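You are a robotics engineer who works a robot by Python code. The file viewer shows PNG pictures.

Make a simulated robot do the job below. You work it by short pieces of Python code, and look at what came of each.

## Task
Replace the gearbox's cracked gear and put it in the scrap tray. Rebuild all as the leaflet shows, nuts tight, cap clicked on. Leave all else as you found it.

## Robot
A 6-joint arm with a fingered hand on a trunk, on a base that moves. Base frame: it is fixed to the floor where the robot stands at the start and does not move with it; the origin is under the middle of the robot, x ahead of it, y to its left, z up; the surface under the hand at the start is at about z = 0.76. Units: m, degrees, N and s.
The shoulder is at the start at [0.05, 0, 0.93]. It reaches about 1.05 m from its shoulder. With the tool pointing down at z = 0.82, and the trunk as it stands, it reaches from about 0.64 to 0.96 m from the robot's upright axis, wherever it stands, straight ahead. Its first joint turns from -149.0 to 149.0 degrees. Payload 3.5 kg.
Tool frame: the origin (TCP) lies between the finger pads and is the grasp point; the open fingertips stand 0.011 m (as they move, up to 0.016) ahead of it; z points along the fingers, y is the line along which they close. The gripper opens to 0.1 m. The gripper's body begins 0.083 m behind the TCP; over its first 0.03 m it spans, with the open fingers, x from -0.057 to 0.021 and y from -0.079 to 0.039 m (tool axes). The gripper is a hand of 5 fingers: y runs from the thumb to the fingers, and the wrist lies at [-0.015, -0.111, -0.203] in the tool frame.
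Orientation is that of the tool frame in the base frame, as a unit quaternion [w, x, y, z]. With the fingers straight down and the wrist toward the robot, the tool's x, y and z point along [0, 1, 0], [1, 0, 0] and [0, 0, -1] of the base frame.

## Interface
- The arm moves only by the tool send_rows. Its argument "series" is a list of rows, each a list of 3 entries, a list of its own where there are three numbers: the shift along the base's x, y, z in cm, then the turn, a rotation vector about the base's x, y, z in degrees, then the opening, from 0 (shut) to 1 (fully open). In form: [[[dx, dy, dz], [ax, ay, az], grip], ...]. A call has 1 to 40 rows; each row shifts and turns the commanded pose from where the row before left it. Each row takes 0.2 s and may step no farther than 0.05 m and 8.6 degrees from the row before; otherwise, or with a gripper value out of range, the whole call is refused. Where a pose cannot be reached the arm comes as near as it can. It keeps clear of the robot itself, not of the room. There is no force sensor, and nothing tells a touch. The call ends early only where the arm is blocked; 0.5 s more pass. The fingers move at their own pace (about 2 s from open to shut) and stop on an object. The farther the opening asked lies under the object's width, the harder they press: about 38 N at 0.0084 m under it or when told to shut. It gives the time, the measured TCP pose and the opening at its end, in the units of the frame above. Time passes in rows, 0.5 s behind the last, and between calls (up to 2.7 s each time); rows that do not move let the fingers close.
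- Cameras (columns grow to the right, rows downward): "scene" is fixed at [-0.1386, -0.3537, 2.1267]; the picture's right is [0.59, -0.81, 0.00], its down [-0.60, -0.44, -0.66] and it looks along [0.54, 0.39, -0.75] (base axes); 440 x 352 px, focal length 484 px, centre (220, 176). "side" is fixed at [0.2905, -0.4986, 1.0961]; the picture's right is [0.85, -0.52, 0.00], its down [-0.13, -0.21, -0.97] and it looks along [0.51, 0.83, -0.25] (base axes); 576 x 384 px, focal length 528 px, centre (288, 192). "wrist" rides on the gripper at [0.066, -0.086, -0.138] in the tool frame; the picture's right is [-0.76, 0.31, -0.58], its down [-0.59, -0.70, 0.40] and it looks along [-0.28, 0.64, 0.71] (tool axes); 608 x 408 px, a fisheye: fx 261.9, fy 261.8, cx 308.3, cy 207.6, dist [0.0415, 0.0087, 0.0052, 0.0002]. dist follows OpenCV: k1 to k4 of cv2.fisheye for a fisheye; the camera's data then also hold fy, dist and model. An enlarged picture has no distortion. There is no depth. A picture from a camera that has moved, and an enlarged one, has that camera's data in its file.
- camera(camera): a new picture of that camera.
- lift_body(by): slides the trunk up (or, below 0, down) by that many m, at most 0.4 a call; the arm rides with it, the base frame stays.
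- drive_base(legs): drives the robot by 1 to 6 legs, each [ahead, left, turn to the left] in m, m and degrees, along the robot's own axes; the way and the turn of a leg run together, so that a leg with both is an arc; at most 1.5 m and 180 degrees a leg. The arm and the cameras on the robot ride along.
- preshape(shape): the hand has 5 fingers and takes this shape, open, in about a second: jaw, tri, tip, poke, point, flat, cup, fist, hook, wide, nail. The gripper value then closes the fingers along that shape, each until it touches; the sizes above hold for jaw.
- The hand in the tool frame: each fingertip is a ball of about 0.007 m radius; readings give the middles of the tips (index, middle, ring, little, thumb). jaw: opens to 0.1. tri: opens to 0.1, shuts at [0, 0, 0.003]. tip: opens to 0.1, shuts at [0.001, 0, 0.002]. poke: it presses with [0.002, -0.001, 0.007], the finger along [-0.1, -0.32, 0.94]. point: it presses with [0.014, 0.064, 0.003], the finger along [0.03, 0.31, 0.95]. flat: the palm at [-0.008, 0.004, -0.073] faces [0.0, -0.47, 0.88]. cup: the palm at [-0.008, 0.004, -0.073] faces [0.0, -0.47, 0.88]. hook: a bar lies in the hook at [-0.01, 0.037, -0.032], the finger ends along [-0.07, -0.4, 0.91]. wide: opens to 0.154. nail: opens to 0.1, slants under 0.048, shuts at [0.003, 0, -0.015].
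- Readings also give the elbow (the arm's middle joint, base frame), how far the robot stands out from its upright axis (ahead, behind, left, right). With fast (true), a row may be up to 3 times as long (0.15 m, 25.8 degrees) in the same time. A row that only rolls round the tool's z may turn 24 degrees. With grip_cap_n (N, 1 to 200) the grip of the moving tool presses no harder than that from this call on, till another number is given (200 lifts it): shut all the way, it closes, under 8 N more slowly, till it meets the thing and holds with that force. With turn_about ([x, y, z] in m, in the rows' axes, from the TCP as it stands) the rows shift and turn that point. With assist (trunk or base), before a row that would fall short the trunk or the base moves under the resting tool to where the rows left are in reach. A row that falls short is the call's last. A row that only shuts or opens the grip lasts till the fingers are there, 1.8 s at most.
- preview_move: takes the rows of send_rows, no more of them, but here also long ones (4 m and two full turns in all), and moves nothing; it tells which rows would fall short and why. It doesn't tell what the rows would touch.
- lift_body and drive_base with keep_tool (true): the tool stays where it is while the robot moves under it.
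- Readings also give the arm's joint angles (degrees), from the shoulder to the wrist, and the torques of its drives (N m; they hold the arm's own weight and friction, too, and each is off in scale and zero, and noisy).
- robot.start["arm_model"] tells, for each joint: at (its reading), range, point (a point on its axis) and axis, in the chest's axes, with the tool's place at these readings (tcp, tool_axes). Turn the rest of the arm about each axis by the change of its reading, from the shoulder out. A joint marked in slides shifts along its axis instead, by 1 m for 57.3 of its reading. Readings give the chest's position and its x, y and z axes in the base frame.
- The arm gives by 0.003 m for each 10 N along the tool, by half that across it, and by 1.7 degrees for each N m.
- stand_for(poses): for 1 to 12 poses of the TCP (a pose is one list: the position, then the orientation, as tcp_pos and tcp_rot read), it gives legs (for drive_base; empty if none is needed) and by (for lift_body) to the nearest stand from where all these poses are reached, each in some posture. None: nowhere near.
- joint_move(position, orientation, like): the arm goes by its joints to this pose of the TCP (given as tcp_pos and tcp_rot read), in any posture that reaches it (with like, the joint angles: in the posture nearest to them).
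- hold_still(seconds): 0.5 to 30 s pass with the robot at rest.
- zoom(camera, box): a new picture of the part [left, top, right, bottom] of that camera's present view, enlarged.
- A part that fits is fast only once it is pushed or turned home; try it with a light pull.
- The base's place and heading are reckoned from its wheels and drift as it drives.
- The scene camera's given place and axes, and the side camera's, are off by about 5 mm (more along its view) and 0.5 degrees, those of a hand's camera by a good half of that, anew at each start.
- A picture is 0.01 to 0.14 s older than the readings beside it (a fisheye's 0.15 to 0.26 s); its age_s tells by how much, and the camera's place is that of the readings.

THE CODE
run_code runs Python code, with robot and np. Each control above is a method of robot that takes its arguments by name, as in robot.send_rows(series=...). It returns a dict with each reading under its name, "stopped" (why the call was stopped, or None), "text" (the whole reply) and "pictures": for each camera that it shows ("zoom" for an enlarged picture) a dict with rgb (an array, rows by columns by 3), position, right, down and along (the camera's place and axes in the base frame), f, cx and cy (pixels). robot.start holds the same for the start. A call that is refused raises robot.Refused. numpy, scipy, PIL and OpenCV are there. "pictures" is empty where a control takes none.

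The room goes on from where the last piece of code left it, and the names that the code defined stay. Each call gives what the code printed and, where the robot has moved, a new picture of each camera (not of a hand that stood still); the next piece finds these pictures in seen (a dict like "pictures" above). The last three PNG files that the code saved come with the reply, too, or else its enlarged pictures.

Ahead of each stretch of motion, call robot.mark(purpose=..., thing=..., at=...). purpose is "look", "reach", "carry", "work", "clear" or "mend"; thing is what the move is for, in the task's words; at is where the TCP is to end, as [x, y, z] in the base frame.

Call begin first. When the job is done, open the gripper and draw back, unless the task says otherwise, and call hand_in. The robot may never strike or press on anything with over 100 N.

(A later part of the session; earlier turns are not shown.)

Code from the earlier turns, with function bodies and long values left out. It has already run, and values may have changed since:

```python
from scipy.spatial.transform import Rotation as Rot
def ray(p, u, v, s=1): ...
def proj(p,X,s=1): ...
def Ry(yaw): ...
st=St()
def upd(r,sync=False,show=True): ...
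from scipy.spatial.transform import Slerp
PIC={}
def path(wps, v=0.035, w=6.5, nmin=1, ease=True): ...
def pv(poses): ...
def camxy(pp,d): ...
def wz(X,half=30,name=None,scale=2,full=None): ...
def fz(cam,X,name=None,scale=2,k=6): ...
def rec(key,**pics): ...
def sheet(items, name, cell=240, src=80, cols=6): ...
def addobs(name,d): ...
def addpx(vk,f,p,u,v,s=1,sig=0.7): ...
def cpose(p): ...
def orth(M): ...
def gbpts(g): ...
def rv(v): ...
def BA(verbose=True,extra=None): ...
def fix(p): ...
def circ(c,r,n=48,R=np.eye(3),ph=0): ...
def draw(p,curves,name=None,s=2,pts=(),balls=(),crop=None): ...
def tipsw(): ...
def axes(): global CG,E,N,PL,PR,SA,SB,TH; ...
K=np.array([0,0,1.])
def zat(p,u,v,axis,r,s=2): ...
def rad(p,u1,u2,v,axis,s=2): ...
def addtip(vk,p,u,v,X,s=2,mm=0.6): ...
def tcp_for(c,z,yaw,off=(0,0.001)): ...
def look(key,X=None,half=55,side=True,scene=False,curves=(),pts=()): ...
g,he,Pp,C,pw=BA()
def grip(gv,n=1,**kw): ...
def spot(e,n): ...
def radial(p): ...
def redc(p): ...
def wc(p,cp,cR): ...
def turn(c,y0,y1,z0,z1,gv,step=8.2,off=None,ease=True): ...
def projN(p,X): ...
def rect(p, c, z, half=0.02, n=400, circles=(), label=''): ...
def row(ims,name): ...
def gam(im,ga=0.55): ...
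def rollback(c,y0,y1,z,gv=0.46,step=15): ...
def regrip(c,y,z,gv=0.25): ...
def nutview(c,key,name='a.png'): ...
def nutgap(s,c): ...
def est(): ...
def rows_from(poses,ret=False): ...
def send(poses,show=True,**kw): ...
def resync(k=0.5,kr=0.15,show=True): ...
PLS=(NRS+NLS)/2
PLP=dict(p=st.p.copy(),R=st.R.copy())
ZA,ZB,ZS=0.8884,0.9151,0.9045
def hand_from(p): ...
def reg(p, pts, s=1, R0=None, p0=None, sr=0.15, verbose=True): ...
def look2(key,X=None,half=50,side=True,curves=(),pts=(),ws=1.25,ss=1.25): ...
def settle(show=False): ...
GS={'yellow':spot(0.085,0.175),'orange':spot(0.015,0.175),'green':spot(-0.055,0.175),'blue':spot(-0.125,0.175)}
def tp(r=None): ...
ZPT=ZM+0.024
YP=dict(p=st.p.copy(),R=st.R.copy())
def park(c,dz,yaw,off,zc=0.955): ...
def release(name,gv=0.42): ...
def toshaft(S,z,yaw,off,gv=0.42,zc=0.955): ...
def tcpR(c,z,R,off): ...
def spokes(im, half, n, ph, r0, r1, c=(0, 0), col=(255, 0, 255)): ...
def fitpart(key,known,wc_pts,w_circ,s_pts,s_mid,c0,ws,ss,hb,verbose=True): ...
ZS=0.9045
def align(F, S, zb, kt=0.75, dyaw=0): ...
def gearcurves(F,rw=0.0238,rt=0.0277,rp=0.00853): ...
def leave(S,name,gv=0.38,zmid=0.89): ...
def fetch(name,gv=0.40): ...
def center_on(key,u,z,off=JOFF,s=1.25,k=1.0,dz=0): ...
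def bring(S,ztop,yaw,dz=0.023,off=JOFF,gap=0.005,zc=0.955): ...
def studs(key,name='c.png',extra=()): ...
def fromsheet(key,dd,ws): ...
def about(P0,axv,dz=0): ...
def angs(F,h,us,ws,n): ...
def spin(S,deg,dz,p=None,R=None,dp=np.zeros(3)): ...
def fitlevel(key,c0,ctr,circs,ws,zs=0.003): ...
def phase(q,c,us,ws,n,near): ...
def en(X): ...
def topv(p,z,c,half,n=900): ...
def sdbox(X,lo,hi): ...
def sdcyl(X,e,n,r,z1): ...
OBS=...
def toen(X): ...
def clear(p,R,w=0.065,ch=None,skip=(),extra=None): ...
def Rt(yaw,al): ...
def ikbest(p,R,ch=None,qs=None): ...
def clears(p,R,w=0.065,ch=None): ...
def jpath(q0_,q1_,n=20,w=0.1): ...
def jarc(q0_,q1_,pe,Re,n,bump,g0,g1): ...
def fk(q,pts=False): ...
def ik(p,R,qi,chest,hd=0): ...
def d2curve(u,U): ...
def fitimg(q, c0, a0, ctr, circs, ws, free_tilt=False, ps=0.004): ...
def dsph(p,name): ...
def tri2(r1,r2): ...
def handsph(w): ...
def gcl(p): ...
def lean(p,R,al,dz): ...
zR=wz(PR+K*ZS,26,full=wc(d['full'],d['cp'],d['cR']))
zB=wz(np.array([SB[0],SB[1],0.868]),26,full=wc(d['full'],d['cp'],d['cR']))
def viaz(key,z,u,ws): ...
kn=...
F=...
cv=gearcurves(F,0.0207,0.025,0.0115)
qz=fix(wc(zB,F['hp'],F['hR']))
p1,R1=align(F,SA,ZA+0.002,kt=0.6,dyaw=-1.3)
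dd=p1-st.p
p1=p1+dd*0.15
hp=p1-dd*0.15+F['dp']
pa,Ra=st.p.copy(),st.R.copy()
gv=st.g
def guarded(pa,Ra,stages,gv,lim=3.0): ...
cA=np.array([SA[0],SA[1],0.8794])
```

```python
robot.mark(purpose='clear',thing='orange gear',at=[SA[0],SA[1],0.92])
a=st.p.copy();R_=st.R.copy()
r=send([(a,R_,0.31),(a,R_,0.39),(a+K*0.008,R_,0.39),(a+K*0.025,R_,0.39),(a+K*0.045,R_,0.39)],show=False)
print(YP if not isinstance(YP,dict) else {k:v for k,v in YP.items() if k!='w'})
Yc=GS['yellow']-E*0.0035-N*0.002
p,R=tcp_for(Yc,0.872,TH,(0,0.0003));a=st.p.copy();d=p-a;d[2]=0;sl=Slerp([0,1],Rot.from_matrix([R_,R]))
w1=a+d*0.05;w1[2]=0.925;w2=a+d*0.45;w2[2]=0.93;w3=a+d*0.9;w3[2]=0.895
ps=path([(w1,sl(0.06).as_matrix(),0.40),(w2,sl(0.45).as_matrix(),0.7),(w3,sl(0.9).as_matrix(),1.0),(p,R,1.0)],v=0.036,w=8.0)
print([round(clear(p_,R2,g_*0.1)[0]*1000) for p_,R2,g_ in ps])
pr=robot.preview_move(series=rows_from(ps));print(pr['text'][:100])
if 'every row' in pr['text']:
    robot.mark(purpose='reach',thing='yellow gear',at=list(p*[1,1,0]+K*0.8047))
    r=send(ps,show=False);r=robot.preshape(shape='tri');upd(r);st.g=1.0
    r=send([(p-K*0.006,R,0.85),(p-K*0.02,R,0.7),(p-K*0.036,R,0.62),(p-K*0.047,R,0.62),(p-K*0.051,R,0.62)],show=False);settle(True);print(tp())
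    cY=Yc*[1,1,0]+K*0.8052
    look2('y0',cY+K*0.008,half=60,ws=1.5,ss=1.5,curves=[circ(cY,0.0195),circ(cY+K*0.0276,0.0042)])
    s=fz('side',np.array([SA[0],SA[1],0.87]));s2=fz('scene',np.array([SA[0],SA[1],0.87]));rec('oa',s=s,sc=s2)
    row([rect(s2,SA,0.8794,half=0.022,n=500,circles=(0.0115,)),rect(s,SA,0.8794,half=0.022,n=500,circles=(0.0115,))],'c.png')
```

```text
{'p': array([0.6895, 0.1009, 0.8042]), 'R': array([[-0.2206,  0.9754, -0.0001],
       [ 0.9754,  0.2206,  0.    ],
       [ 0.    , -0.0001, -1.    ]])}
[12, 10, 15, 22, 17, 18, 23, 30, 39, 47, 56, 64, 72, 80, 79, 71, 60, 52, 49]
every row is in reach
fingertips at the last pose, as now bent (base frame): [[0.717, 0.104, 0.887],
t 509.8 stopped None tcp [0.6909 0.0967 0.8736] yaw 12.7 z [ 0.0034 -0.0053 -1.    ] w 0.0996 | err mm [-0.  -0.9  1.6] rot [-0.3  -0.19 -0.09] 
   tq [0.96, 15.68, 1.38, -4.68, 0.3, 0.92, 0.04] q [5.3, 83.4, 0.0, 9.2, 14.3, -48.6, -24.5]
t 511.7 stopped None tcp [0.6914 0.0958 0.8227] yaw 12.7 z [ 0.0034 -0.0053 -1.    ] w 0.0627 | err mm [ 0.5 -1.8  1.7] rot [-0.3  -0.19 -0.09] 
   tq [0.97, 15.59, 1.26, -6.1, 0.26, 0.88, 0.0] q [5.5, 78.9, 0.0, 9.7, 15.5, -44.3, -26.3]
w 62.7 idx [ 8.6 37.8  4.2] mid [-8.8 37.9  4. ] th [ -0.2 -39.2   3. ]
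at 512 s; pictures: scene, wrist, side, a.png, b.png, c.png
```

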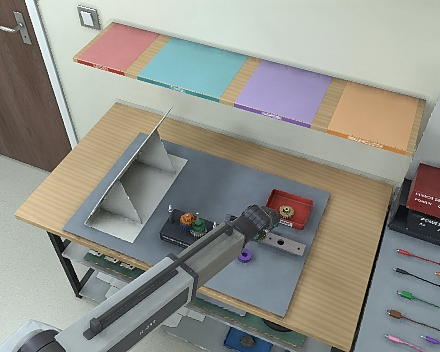

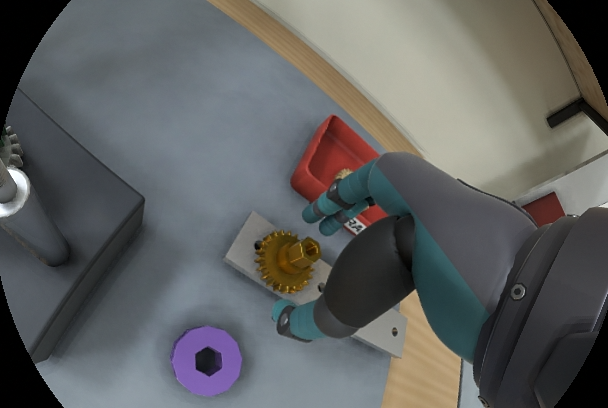

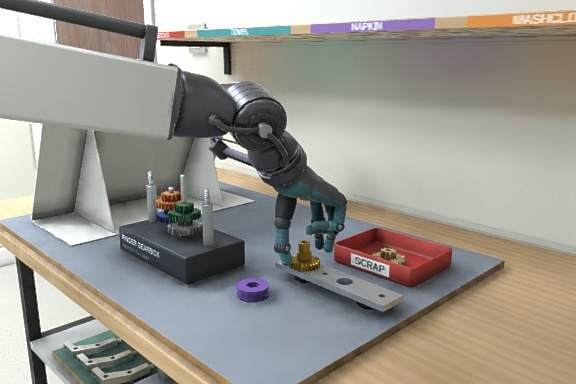

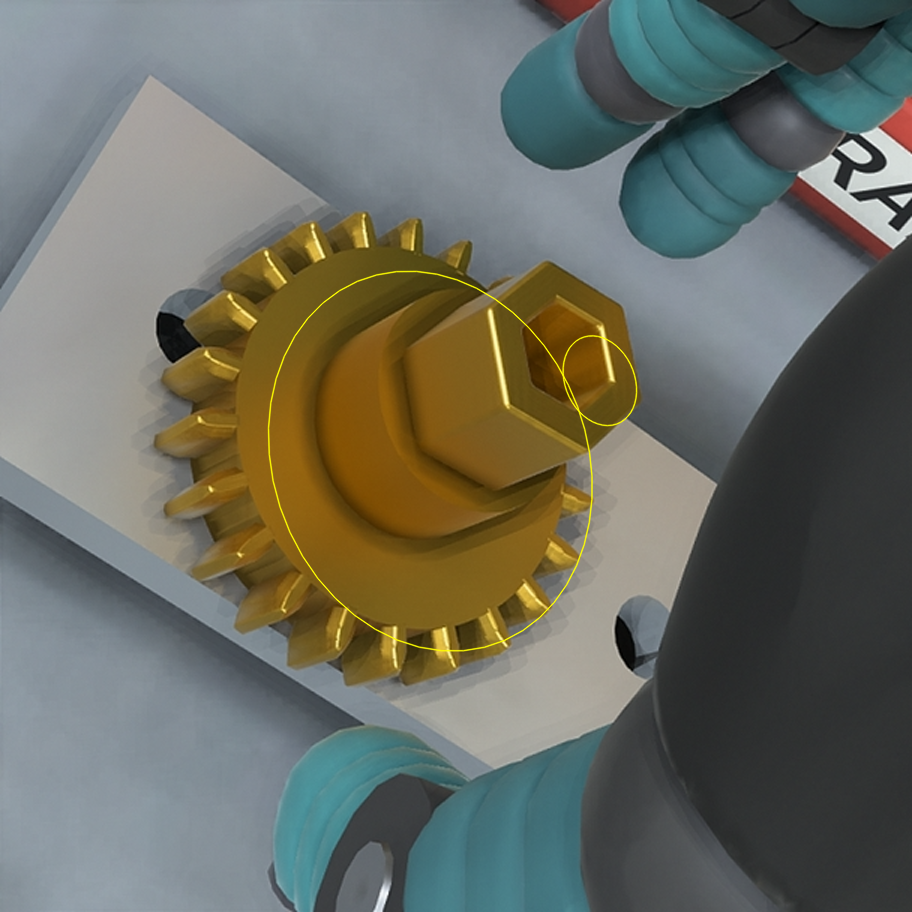

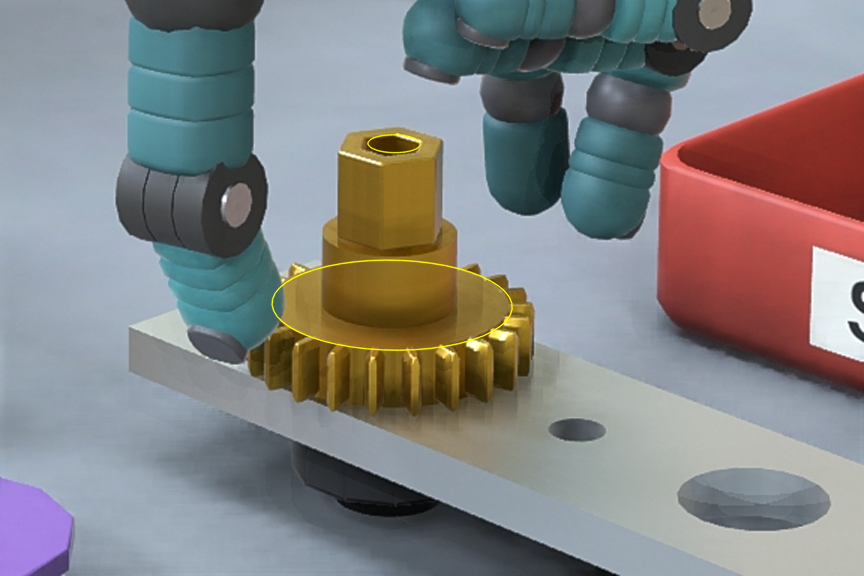

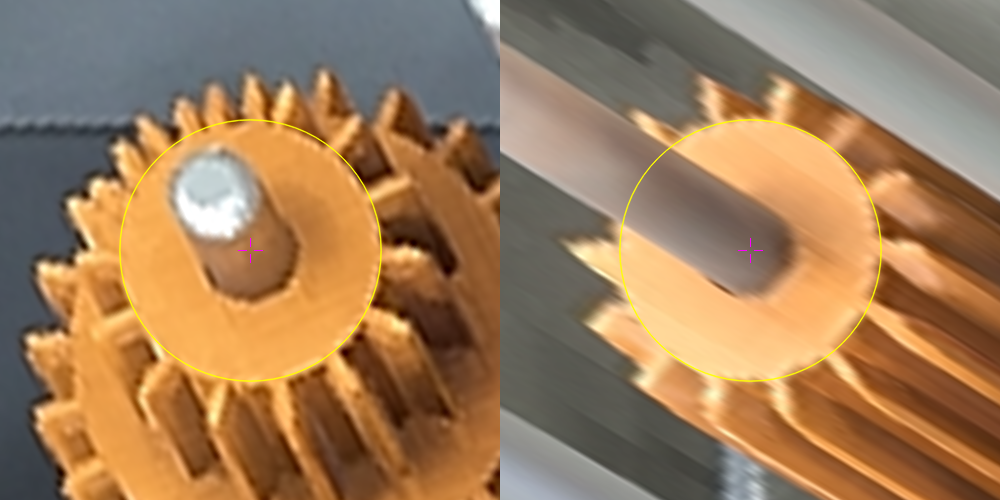

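```python
q,c=fitlevel('y0',cY+K*0.0276,[(0,(568,356))],[(0.0276,0.0196,[(237,420),(245,345),(285,282),(335,252),(400,248),(248,490),(280,555),(330,600),(400,627),(465,620),(520,585),(555,525),(565,480)])],1.5)
py=phase(q,c-K*0.0276,[(237,424),(240,367),(256,317),(246,480),(272,537),(304,580),(348,613),(396,627),(443,626),(488,610),(525,582),(551,540),(565,490),(287,277),(324,255),(367,246),(410,250)],1.5,22,90)
t=np.array(st.r['fingertips']);draw(PIC['y0']['s'],[],'b.png',s=1.5,balls=[st.p+st.R@x for x in t]);print(est()[0]-st.p)
```

```text
shift [-0.76  4.05  0.13] in tool [  4.17   0.45 -11.9 ] res [-0.5 -1.5 -2.1  0.1  0.5  0.8  0.3 -0.1  2.   0.6 -0.2 -1.2 -0.7 -0.4
  0.7  0. ]
[[120.7, 19.3], [103.9, 19.5], [87.5, 19.8], [136.7, 19.4], [154.0, 19.5], [168.8, 19.8], [-175.3, 19.9], [-159.6, 19.6], [-143.8, 19.5], [-126.9, 19.5], [-110.5, 19.7], [-93.6, 19.7], [-76.5, 19.8], [70.6, 19.9], [55.4, 19.8], [39.4, 19.7], [23.9, 19.6]] tooth nearest 90: 87.2
[ 0.0003 -0.0025  0.0012]
at 512 s; pictures: b.png
```

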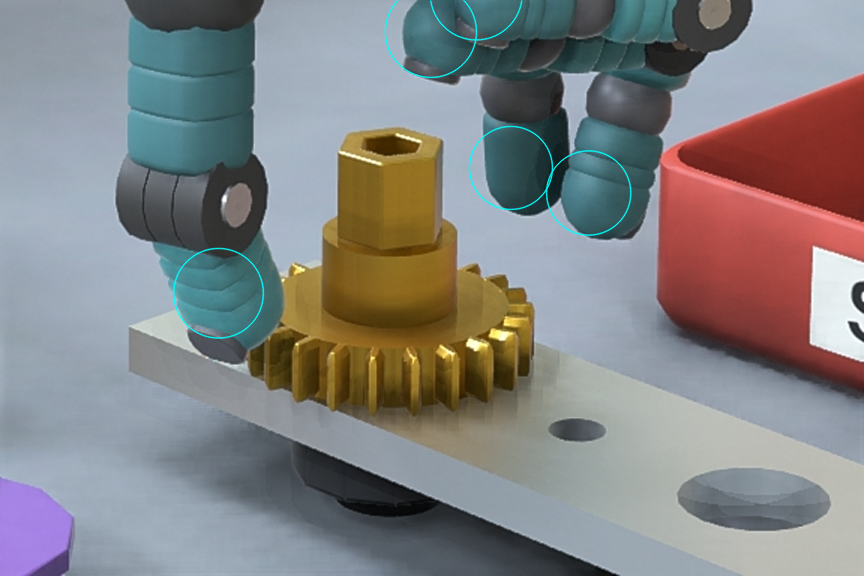

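```python
p1,R1=tcp_for(c,0.8042,TH,(0,0.0006));p1=p1+E*0.0003
robot.mark(purpose='reach',thing='yellow gear',at=list(p1))
r=send([(0.5*(p1+st.p)*[1,1,0]+K*0.818,R1,0.61),(p1+K*0.008,R1,0.60),(p1+K*0.002,R1,0.58),(p1,R1,0.56),(p1,R1,0.45),(p1,R1,0.40),(p1,R1,0.36)],show=False,grip_cap_n=12);settle(True);print(tp())
look2('y1',cY+K*0.008,half=60,ws=1.5,ss=1.5)
cc=st.p+st.R@np.array([0,0.0006,0])+K*0.001;draw(wc(PIC['y1']['w'],st.p,st.R),[circ(cc,0.0196),circ(cc+K*0.0276,0.0042)],'a.png',s=1.5);
```

```text
t 515.3 stopped None tcp [0.6912 0.1008 0.805 ] yaw 12.7 z [ 0.0034 -0.0053 -1.    ] w 0.0405 | err mm [ 1.4 -1.1  0.8] rot [-0.3  -0.19 -0.09] 
   tq [0.82, 15.63, 1.04, -6.71, 0.28, 0.86, -0.01] q [5.0, 77.4, 0.0, 9.8, 15.6, -42.8, -26.3]
w 40.5 idx [ 8. 29.  4.] mid [-9.3 28.9  4. ] th [  1.2 -26.9   2.6]
at 515 s; pictures: scene, wrist, side, b.png, a.png
```

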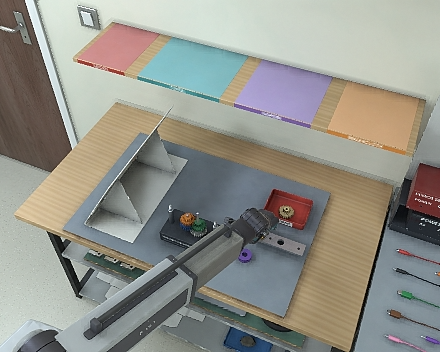

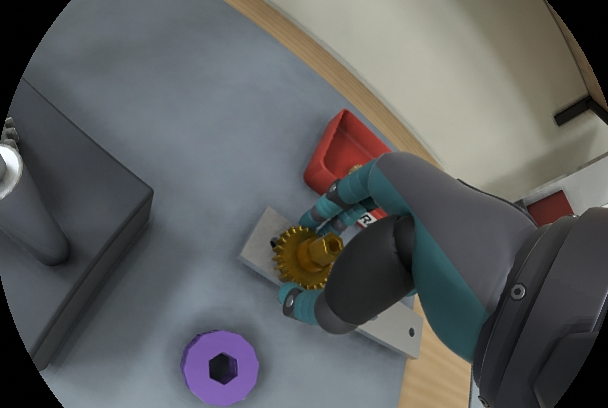

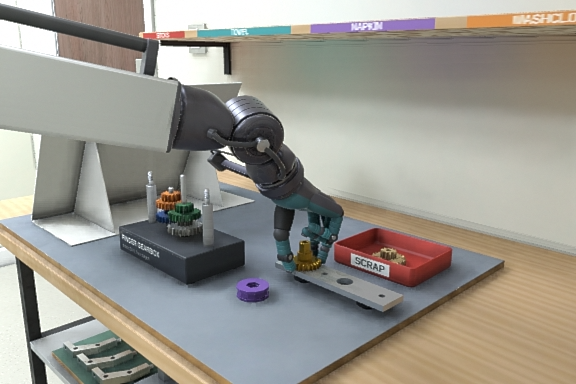

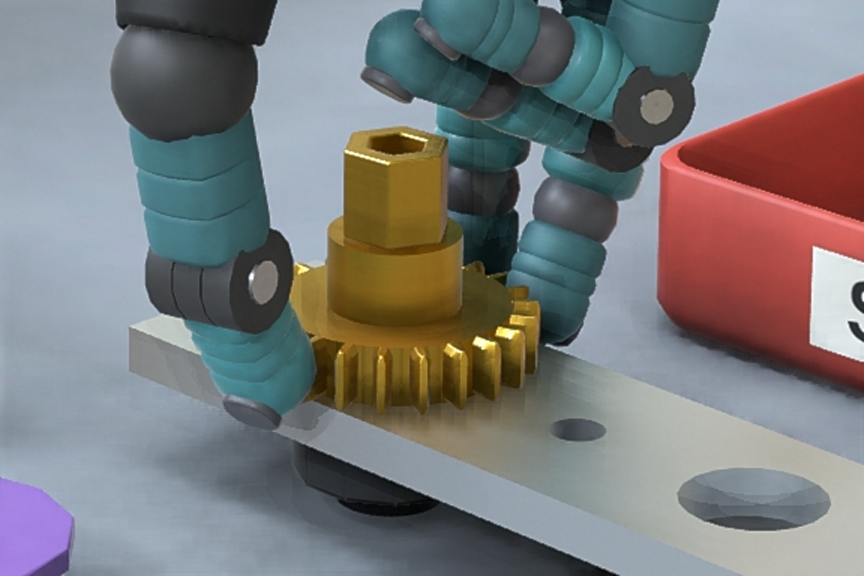

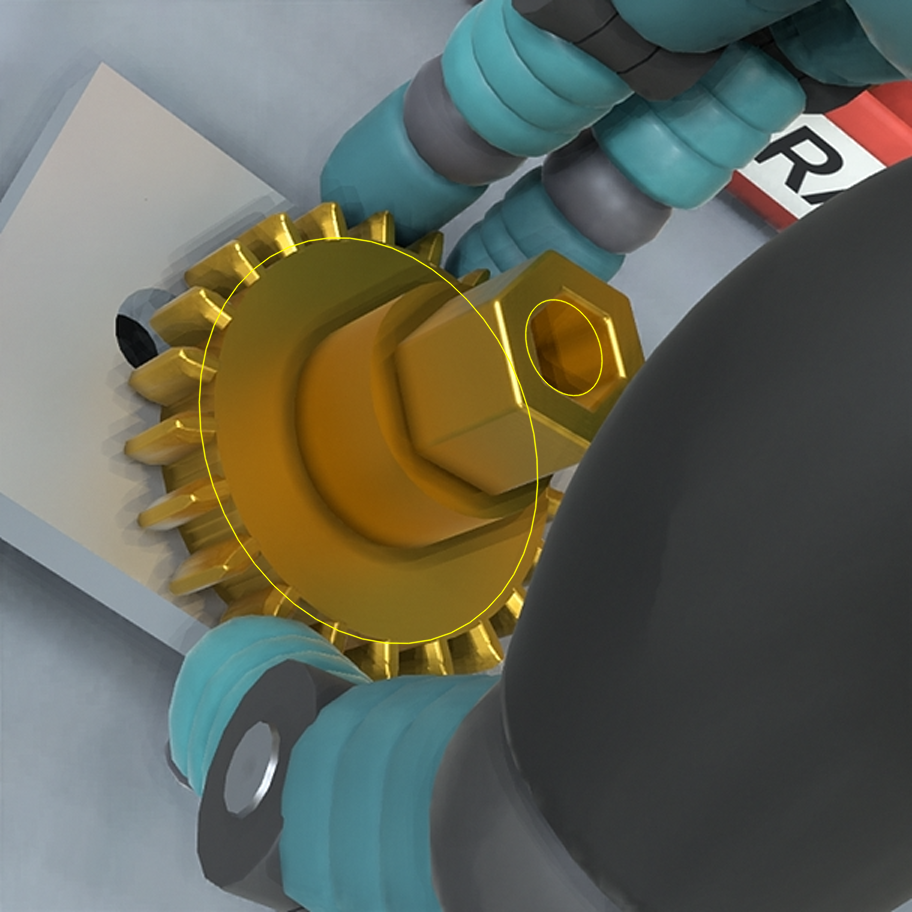

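```python
q,c=fitlevel('y1',cc+K*0.0276,[(0,(577,349))],[(0.0276,0.0196,[(215,420),(222,340),(262,275),(315,243),(380,241),(226,490),(260,560),(310,610),(385,642),(455,631),(515,588),(543,530)])],1.5,zs=0.001)
py=phase(q,c-K*0.0276,[(215,427),(217,368),(232,314),(225,487),(250,544),(260,273),(297,250),(341,238),(385,243),(383,642),(432,638),(478,620),(516,590)],1.5,22,90)
psi=(82.3-py+8.18)%16.36-8.18;print('psi',psi)
offY=(st.R.T@(c-st.p))[:2];gv=st.g
p,R=tcp_for(SB,ZB+0.0045+0.009,TH+psi,offY);a=st.p.copy();d=p-a;d[2]=0
w1=a+d*0.03;w1[2]=0.865;w2=a+d*0.35;w2[2]=0.932;w3=a+d*0.85;w3[2]=0.945
ps=[(a+K*0.002,st.R,gv),(a+K*0.007,st.R,gv)];keep=st.p.copy();st.p=a+K*0.007
ps+=path([(a+K*0.025,st.R,gv),(w1,st.R,gv),(w2,R,gv),(w3,R,gv),(p+K*0.01,R,gv),(p,R,gv)],v=0.03);st.p=keep
robot.mark(purpose='carry',thing='yellow gear',at=[SB[0],SB[1],0.877])
r=send(ps,show=False);settle();settle(True);print(tp())
cB=np.array([SB[0],SB[1],ZB+0.0045+0.0376])
look2('y2',cB-K*0.022,half=60,curves=[circ(cB,0.0045),circ(cB-K*0.0276,0.0196),circ([SA[0],SA[1],ZA],0.004)],ws=1.5,ss=1.5);studs('y2')
```

```text
shift [ 0.73 -0.97  0.2 ] in tool [ -1.1   1.1 -28.8] res [-0.4 -0.3 -2.  -0.5 -0.8  0.3  1.1  0.5  2.1  1.5  0.2 -2.9 -0.6  0.9
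  0.2]
[[121.2, 19.4], [104.7, 19.4], [87.9, 19.6], [137.2, 19.7], [152.9, 19.9], [71.5, 19.8], [56.0, 19.6], [39.2, 19.7], [23.5, 19.7], [-159.9, 19.7], [-143.4, 19.2], [-125.7, 19.2], [-108.5, 19.7]] tooth nearest 90: 87.7
psi -5.435577003355533
t 519.5 stopped None tcp [0.5694 0.2559 0.9302] yaw 7.1 z [ 0.0043 -0.0011 -1.    ] w 0.0397 | err mm [ 0.8 -2.9  1.6] rot [-0.06 -0.24 -0.18] 
   tq [0.9, 13.63, 1.26, -2.15, 0.06, 1.24, 0.01] q [-12.2, 88.2, 0.0, 2.3, -4.0, -51.2, 6.4]
w 39.7 idx [ 8. 29.  4.] mid [-9.3 28.9  4. ] th [  0.2 -27.1   1.5]
at 520 s; pictures: scene, wrist, side, a.png, b.png, c.png
```

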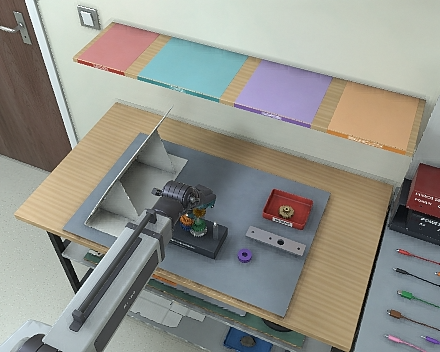

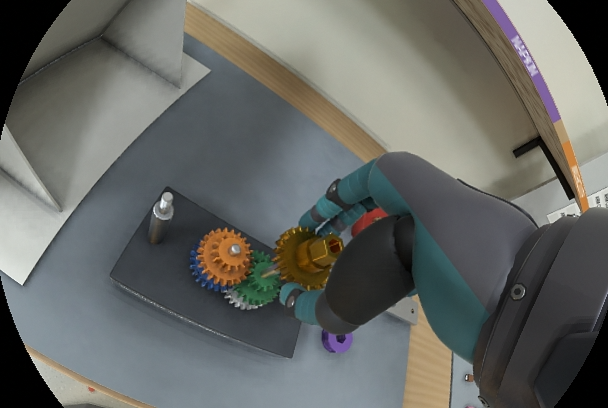

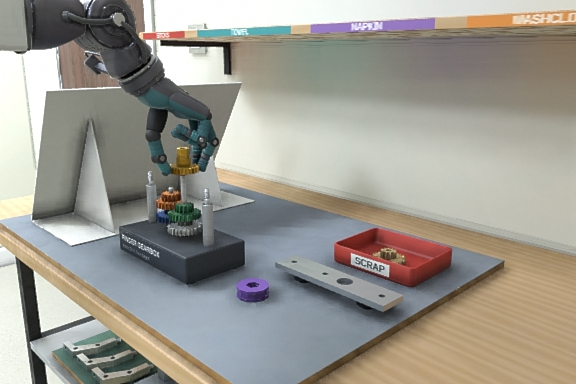

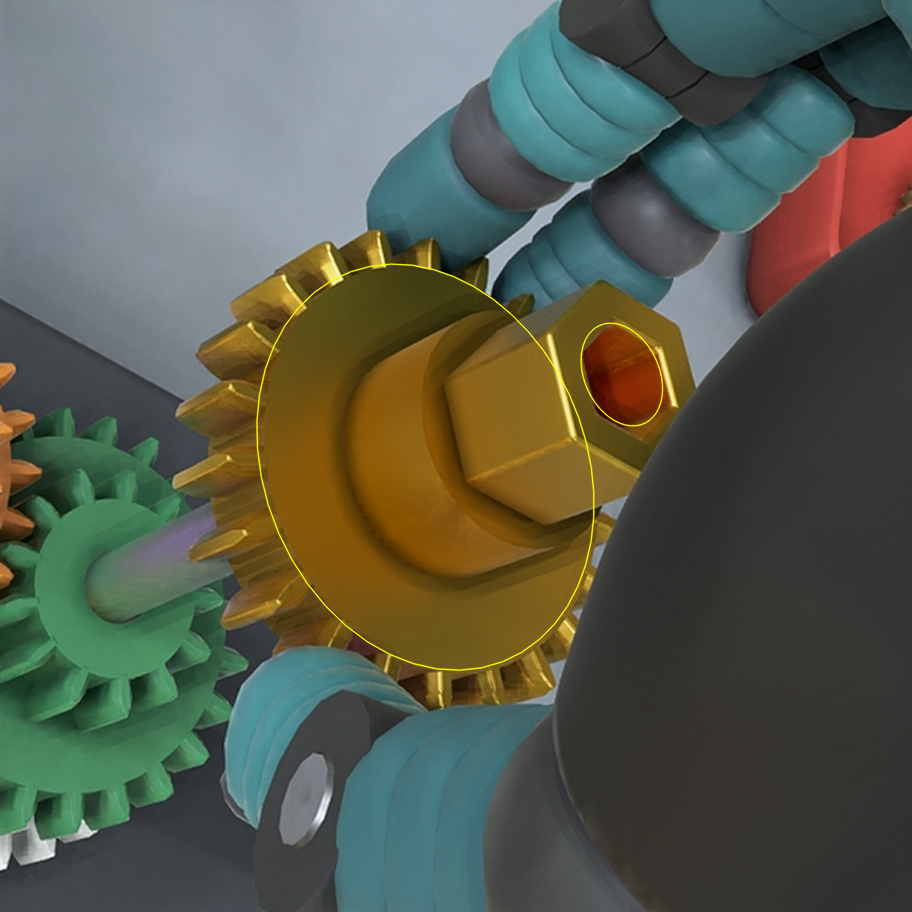

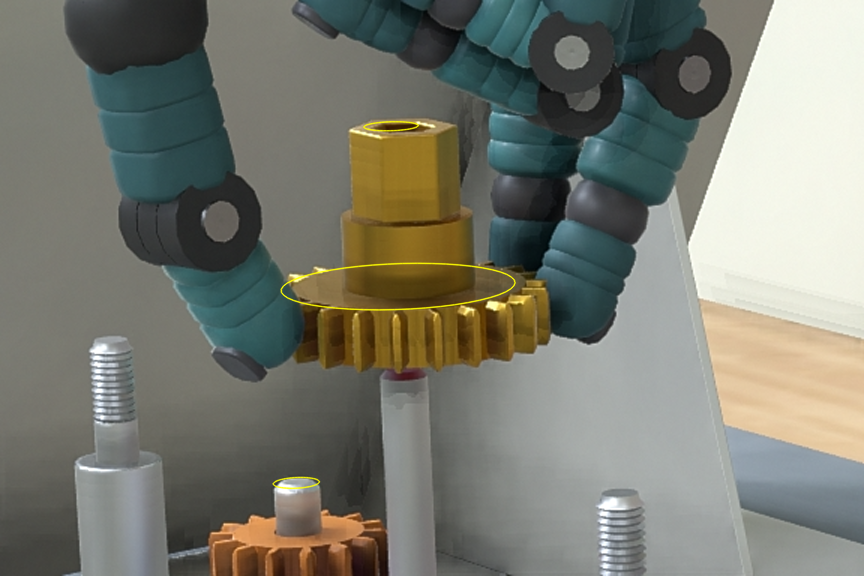

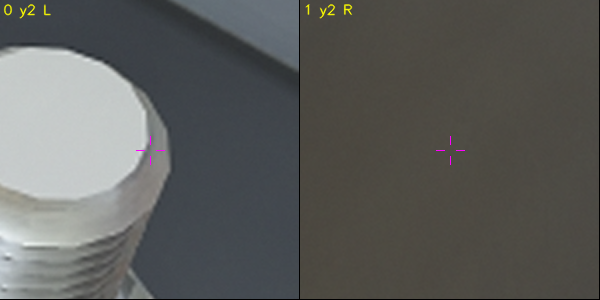

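```python
d=PIC['y2'];fw=wc(d['full'],d['cp'],d['cR']);zA=wz(np.array([SA[0],SA[1],0.88]),28,full=fw);zL=wz(PL+K*ZS,22,full=fw);row([zA['rgb'],zL['rgb']],'c.png')
```

```text
at 520 s; pictures: c.png
```

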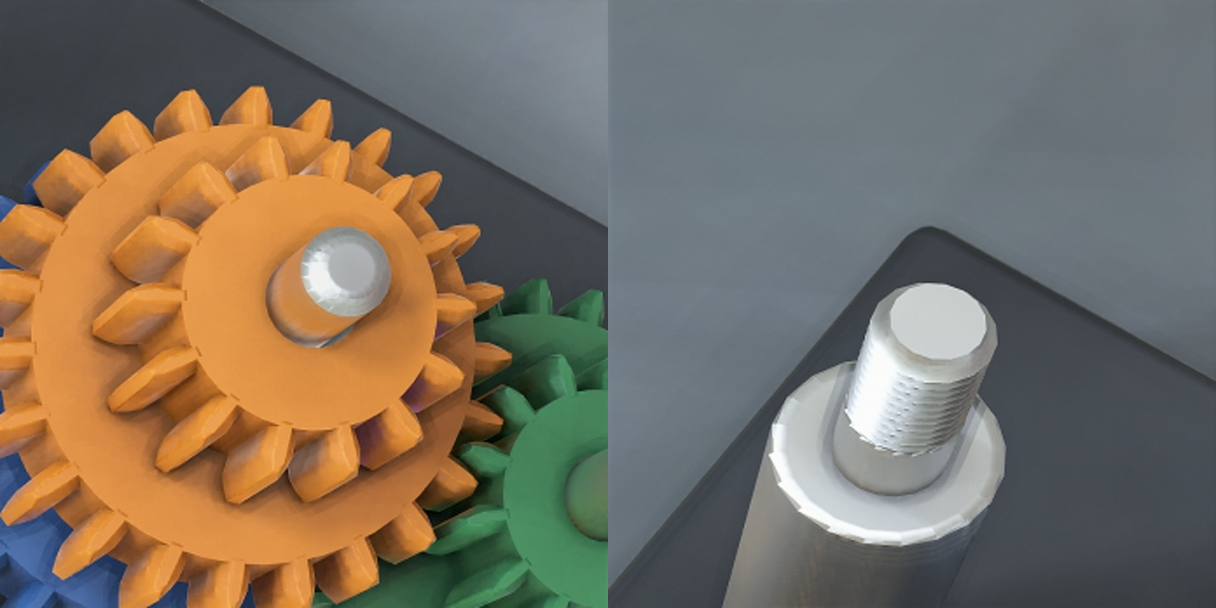

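```python
kn=[(PL+K*ZS,viaz('y2',zL,(938-608,321),1.5)),(np.array([SA[0],SA[1],ZA]),viaz('y2',zA,(351,265),1.5)),(np.array([SB[0],SB[1],0.868]),(118,588))]
F=fitpart('y2',kn,[(0,(630,381))],[(0.0276,0.0196,[(264,440),(272,360),(310,302),(362,270),(425,268),(276,520),(310,588),(360,638),(435,669),(505,660),(563,615),(593,555)])],[(0,(404,127))],[(0.016,408,225),(0.027,409,280)],cB,1.5,1.5,0.0376)
print('bottom - shaft mm',(F['bot']-[SB[0],SB[1],ZB])*1000)
cv=[circ(F['top'],0.0045),circ(F['top']-F['a']*0.0276,0.0196),circ(F['top']-F['a']*0.0156,0.011)]
ty=angs(F,0.0276,[(264,457),(266,397),(279,343),(274,517),(303,574),(307,302),(343,276),(388,264),(432,268),(433,668),(483,665),(528,647),(566,615)],1.5,22)
qz=fix(wc(zA,F['hp'],F['hR']));po=phase(qz,np.array([SA[0],SA[1],0.8794]),[(185,296),(198,237),(232,196),(283,175),(336,178),(387,206),(421,249),(436,302),(430,357),(400,403),(352,427),(288,426),(234,398),(197,352)],1,14,-90)
gap=(po+90+180/14+180/14)%(360/14)-180/14;want=90-14/22*gap;dy=(want-(ty+180)+8.18)%16.36-8.18;print('gap',gap,'want',want,'dy',dy)
p1,R1=align(F,SB,ZB+0.002,kt=0.6,dyaw=dy);dd=p1-st.p;dd[2]=0;print(dd*1000)
draw(F['q'],cv,'a.png',s=1.5);draw(PIC['y2']['s'],cv,'b.png',s=1.5);
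```

```text
hand-cmd [ 1.33 -2.84 -0.34] [ 0.22  0.09 -0.12] | top [0.5708 0.2543 0.9574] bottom [0.5709 0.2551 0.9198] tilt deg [-0.16 -1.23] sd [0.17 0.34 0.15] [0.32 0.34] 
res [ 0.5  0.1  0.9  0.5 -1.4 -0.7  0.2 -0.4 -1.4  0.6 -0.4 -0.2 -0.8  0.3
  0.9  0.2 -1.  -1.8 -0.8  1.5 -0.4  0.1 -0.6  1.3]
bottom - shaft mm [ 1.058  -2.8406  4.7361]
[[116.5, 19.4], [100.0, 19.4], [83.8, 19.7], [132.2, 19.8], [148.4, 19.6], [67.6, 19.7], [52.0, 19.7], [35.0, 19.7], [19.2, 19.6], [-164.7, 19.3], [-147.6, 19.1], [-130.1, 19.2], [-112.5, 19.7]] tooth nearest -90: -96.6
[[118.2, 11.3], [90.8, 11.3], [66.0, 11.3], [40.0, 11.2], [14.9, 11.1], [-12.7, 11.0], [-39.0, 11.0], [-65.3, 11.2], [-91.0, 11.7], [-115.7, 12.1], [-139.1, 12.0], [-166.5, 11.8], [168.0, 11.6], [143.1, 11.5]] tooth nearest -90: -89.2
gap -12.035469239358857 want 97.6589349705011 dy -2.0762895662979446
[-1.0066  2.9837  0.    ]
at 520 s; pictures: a.png, b.png
```

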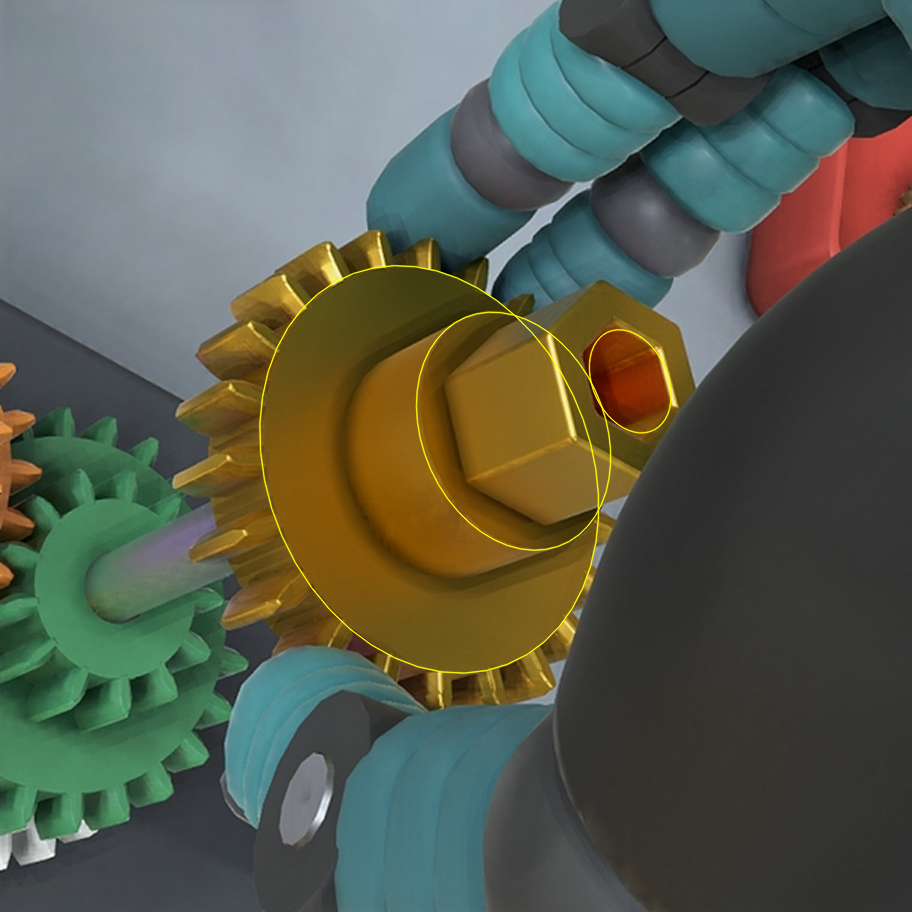

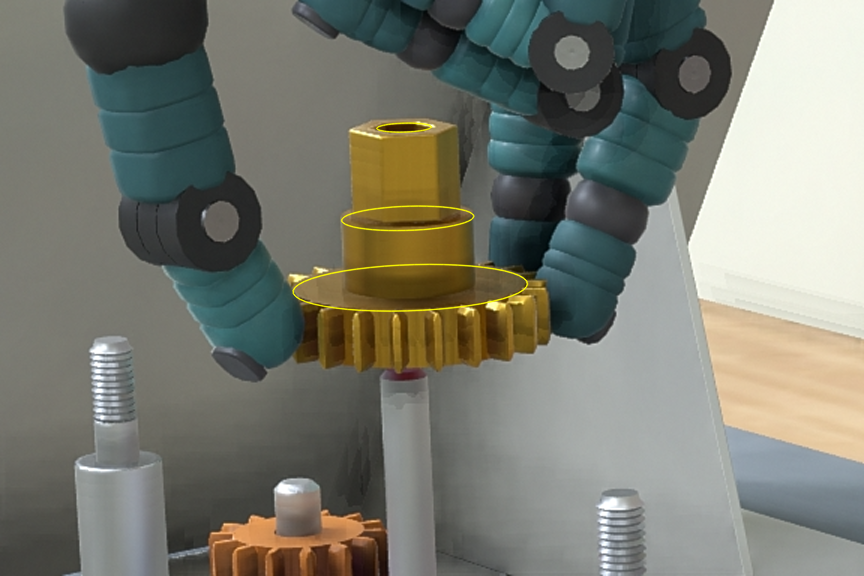

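```python
r=send([(p1+K*0.001-dd*0.3,R1,st.g),(p1,R1,st.g)],show=False);settle(True)
cB=np.array([SB[0],SB[1],ZB+0.002+0.0376]);cv=[circ(cB,0.0045),circ(cB-K*0.0276,0.0196),circ(cB-K*0.0156,0.011)]
look2('y3',cB-K*0.022,half=60,ws=1.5,ss=1.5,curves=cv)
hp=p1+F['dp'];hR=(F['hR']@PIC['y2']['cR'].T)@st.R
a=draw(wc(PIC['y3']['w'],hp,hR),cv+[circ([SB[0],SB[1],0.868],0.0105),circ([SB[0],SB[1],0.868],0.0042)],'a.png',s=1.5)
zA=wz(np.array([SA[0],SA[1],0.88]),28,full=wc(PIC['y3']['full'],st.p,st.R));draw(wc(zA,hp,hR),[circ([SA[0],SA[1],ZA],0.003),circ([SA[0],SA[1],0.8794],0.0115)],'c.png',s=1);
```

```text
t 520.7 stopped None tcp [0.5682 0.2605 0.9267] yaw 5.3 z [-0.0032 -0.0214 -0.9998] w 0.0397 | err mm [ 0.6 -1.3  0.8] rot [-0.49  0.07  0.12] 
   tq [0.93, 14.01, 1.3, -2.44, -0.01, 1.18, -0.02] q [-13.4, 88.0, 0.0, 2.4, -7.0, -51.8, 10.0]
at 521 s; pictures: scene, wrist, side, b.png, a.png, c.png
```

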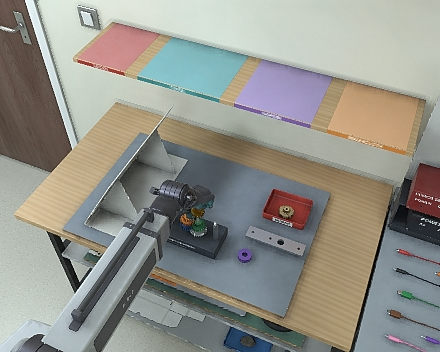

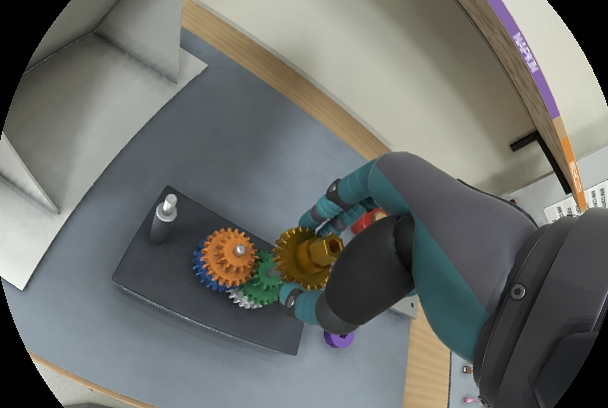

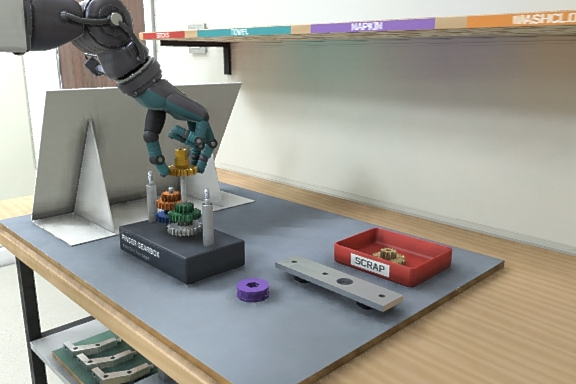

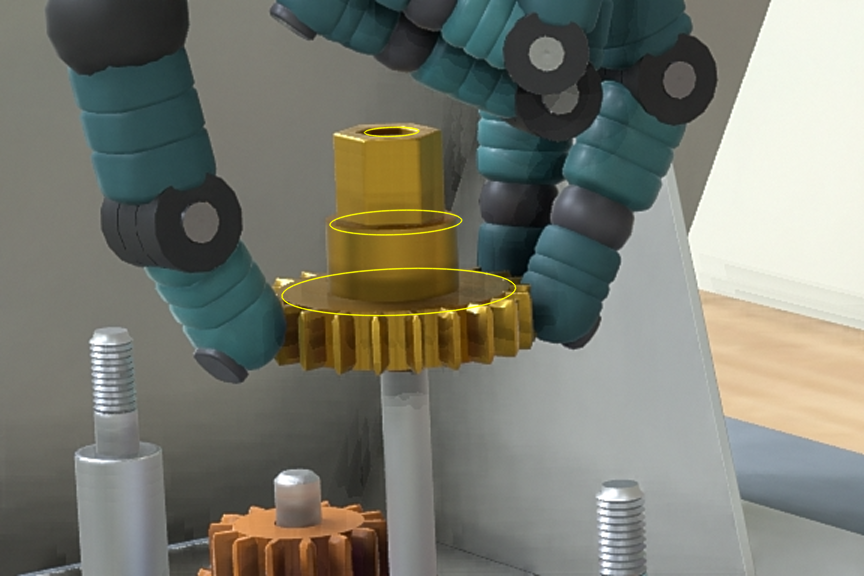

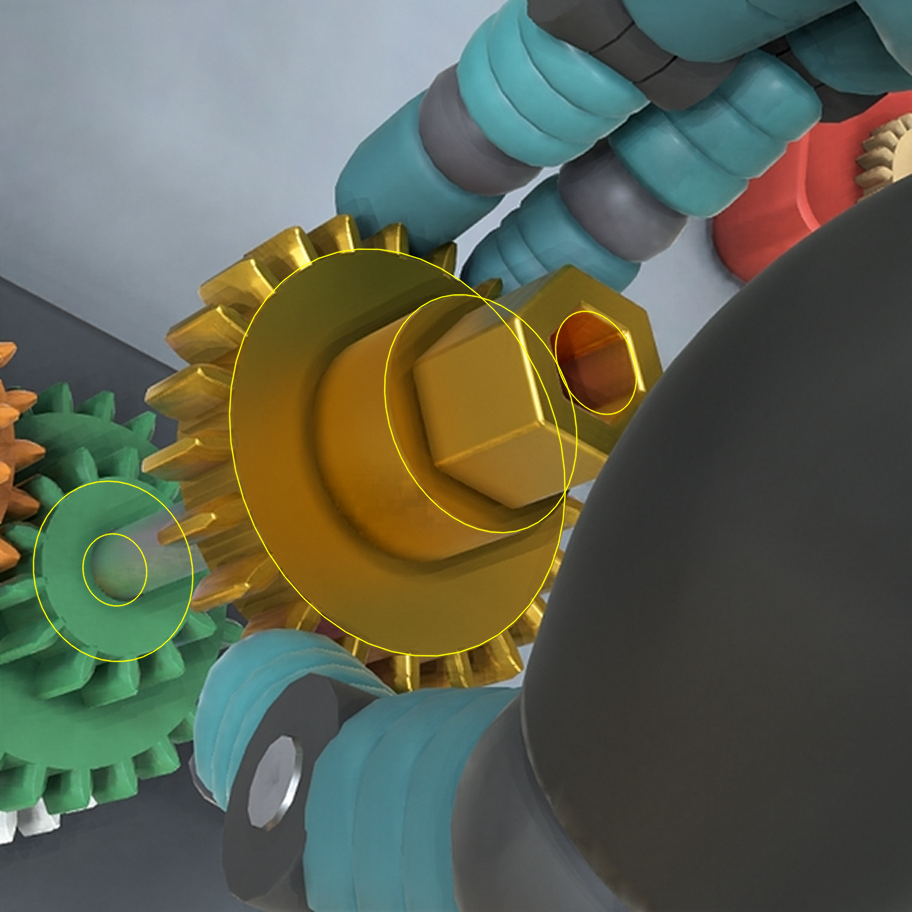

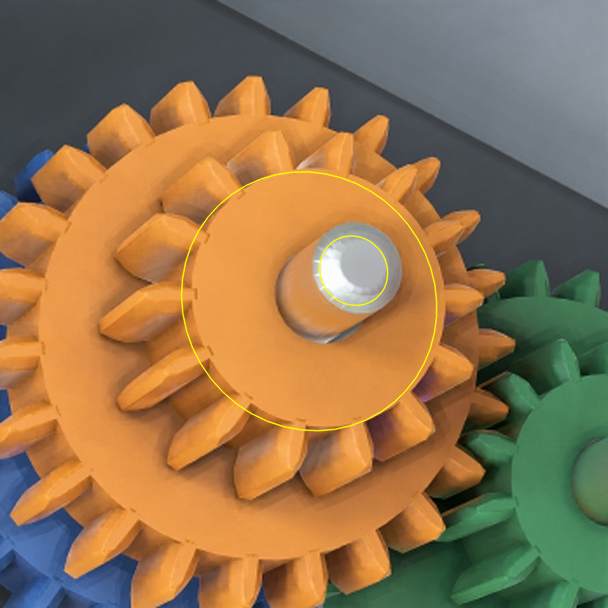

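```python
pa=st.p-E*0.0005+N*0.0003;Ra=st.R.copy();gv=st.g
robot.mark(purpose='carry',thing='yellow gear',at=list(pa-K*0.049))
ok=guarded(pa,Ra,[(0.001,0.003,0.005,0.008),(0.013,0.02,0.027,0.034,0.039,0.043),(0.046,0.0485)],gv)
settle(True);print(tp());cB=np.array([SB[0],SB[1],0.9056]);cv=[circ(cB,0.0045),circ(cB-K*0.0276,0.0196),circ(cB-K*0.0156,0.011)]
look2('y4',cB-K*0.025,half=60,ws=1.5,ss=1.5,curves=cv)
```

```text
down 8.0 ez 2.0 tq [0.77, 13.31, 1.15, -3.49, -0.03, 1.18, 0.06]
down 43.0 ez 3.0 tq [0.68, 14.19, 1.14, -4.68, 0.07, 1.24, 0.01]
down 48.5 ez 8.7 tq [0.29, 2.32, 1.02, -1.99, 0.08, -1.46, -0.04]
resistance
t 524.9 stopped None tcp [0.5699 0.2598 0.8877] yaw 5.4 z [ 0.0023 -0.0183 -0.9998] w 0.0327 | err mm [ 1.9 -1.6 10.3] rot [-0.31 -0.25  0.12] 
   tq [0.1, 3.63, 1.29, -4.63, 0.17, -1.71, -0.09] q [-13.4, 83.4, 0.0, 2.7, -7.6, -47.1, 10.9]
w 32.7 idx [ 8.1 26.2  4.2] mid [-8.7 17.4  1.3] th [  0.6 -17.8   0.9]
at 525 s; pictures: scene, wrist, side, a.png, b.png
```

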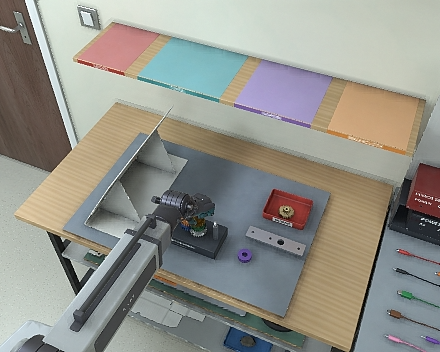

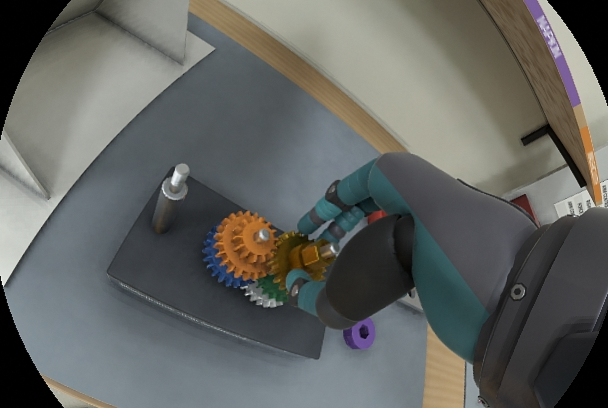

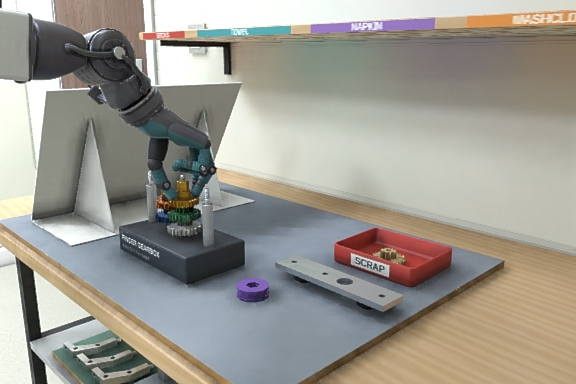

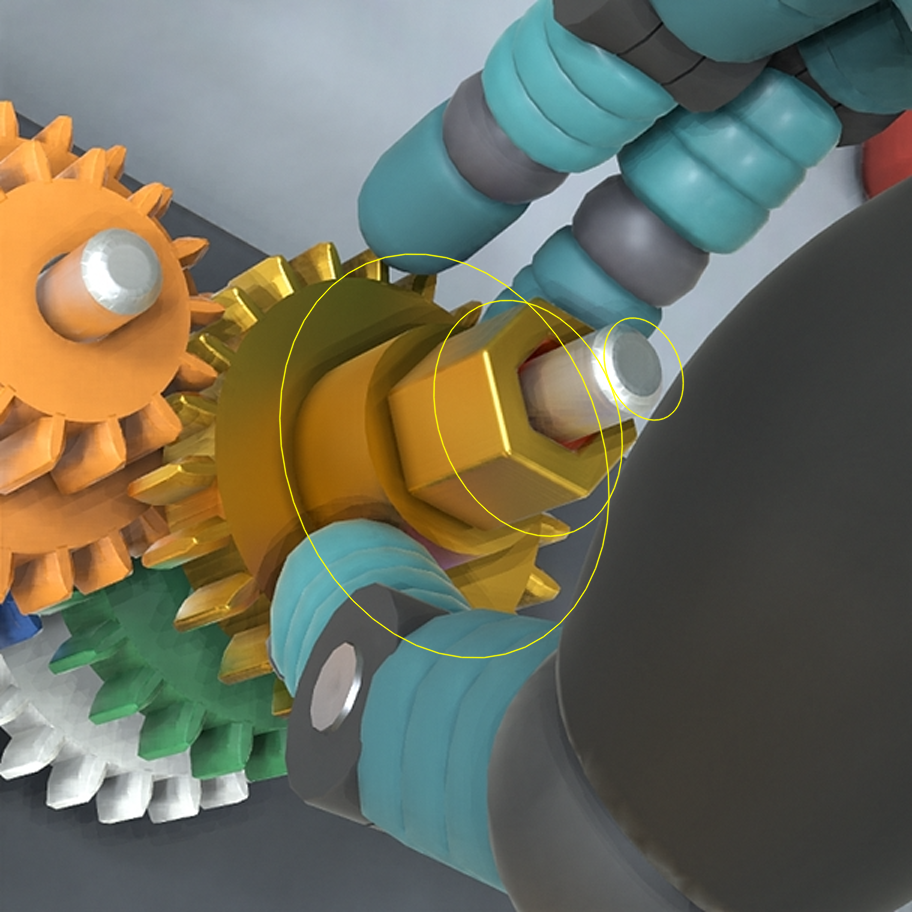

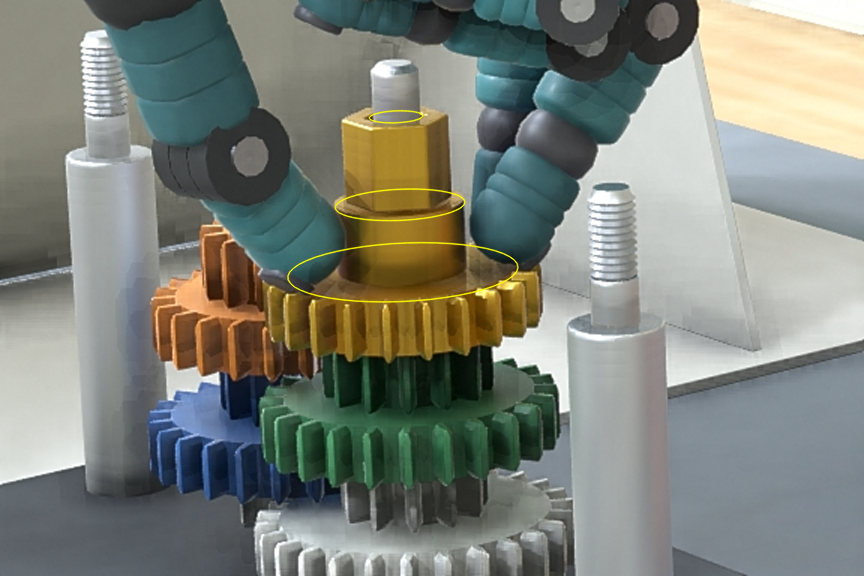

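```python
robot.mark(purpose='clear',thing='yellow gear',at=[SB[0],SB[1],0.935])
a=st.p.copy();R_=st.R.copy()
r=send([(a+K*0.008,R_,0.40),(a+K*0.016,R_,0.50),(a+K*0.03,R_,0.56),(a+K*0.048,R_,0.58)],show=False)
print(PLP,PLS)
p=PLP['p'].copy();R=Ry(TH);p[2]=0.812;a=st.p.copy();d=p-a;d[2]=0
w1=a+d*0.08;w1[2]=0.94;w2=a+d*0.5;w2[2]=0.93;w3=a+d*0.95;w3[2]=0.86
robot.mark(purpose='reach',thing='plate',at=list(PLP['p']))
ps=path([(w1,R,0.58),(w2,R,0.58),(w3,R,0.58),(p+K*0.012,R,0.58),(p,R,0.58)],v=0.038)
OBS.pop('yel',None);print([round(clear(p_,R2,g_*0.1)[0]*1000) for p_,R2,g_ in ps])
r=send(ps,show=False);settle(True);print(tp())
Pc=PLS*[1,1,0]+K*ZPT
def platecv(c,yaw=TH,z=0):
    e=np.array([-np.sin(np.radians(yaw)),np.cos(np.radians(yaw)),0]);n=np.cross(e,K);L,W=g[5],g[6];c=c+K*z
    return [np.array([c+e*a_*L+n*b_*W for a_,b_ in[(1,1),(1,-1),(-1,-1),(-1,1),(1,1)]]),circ(c+e*g[4],0.0045),circ(c-e*g[4],0.0045),circ(c+e*0.018,0.0045),circ(c-e*0.018,0.0115)]
look2('p0',Pc,half=90,ws=1.5,ss=1.5,curves=platecv(Pc))
s2=fz('scene',Pc);draw(s2,platecv(Pc),'c.png',s=2);
```

```text
{'p': array([0.7061, 0.0432, 0.7962]), 'R': array([[-0.2206,  0.9754, -0.0001],
       [ 0.9754,  0.2206, -0.    ],
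       [-0.    , -0.0001, -1.    ]])} [0.7056 0.0431 0.    ]
[25, 28, 29, 21, 43, 73, 96, 73, 47, 21, 10]
t 529.3 stopped None tcp [0.7063 0.0408 0.8135] yaw 12.7 z [ 0.0016 -0.0012 -1.    ] w 0.0574 | err mm [ 0.3 -2.4  1.5] rot [-0.08 -0.09 -0.09] 
   tq [0.81, 16.49, 1.19, -6.47, 0.35, 0.8, 0.0] q [10.0, 78.6, 0.0, 11.1, 19.0, -45.4, -32.2]
w 57.4 idx [ 9.1 35.9  4.5] mid [-8.9 35.5  4.3] th [  0.2 -36.2   2.9]
at 529 s; pictures: scene, wrist, side, a.png, b.png, c.png
```

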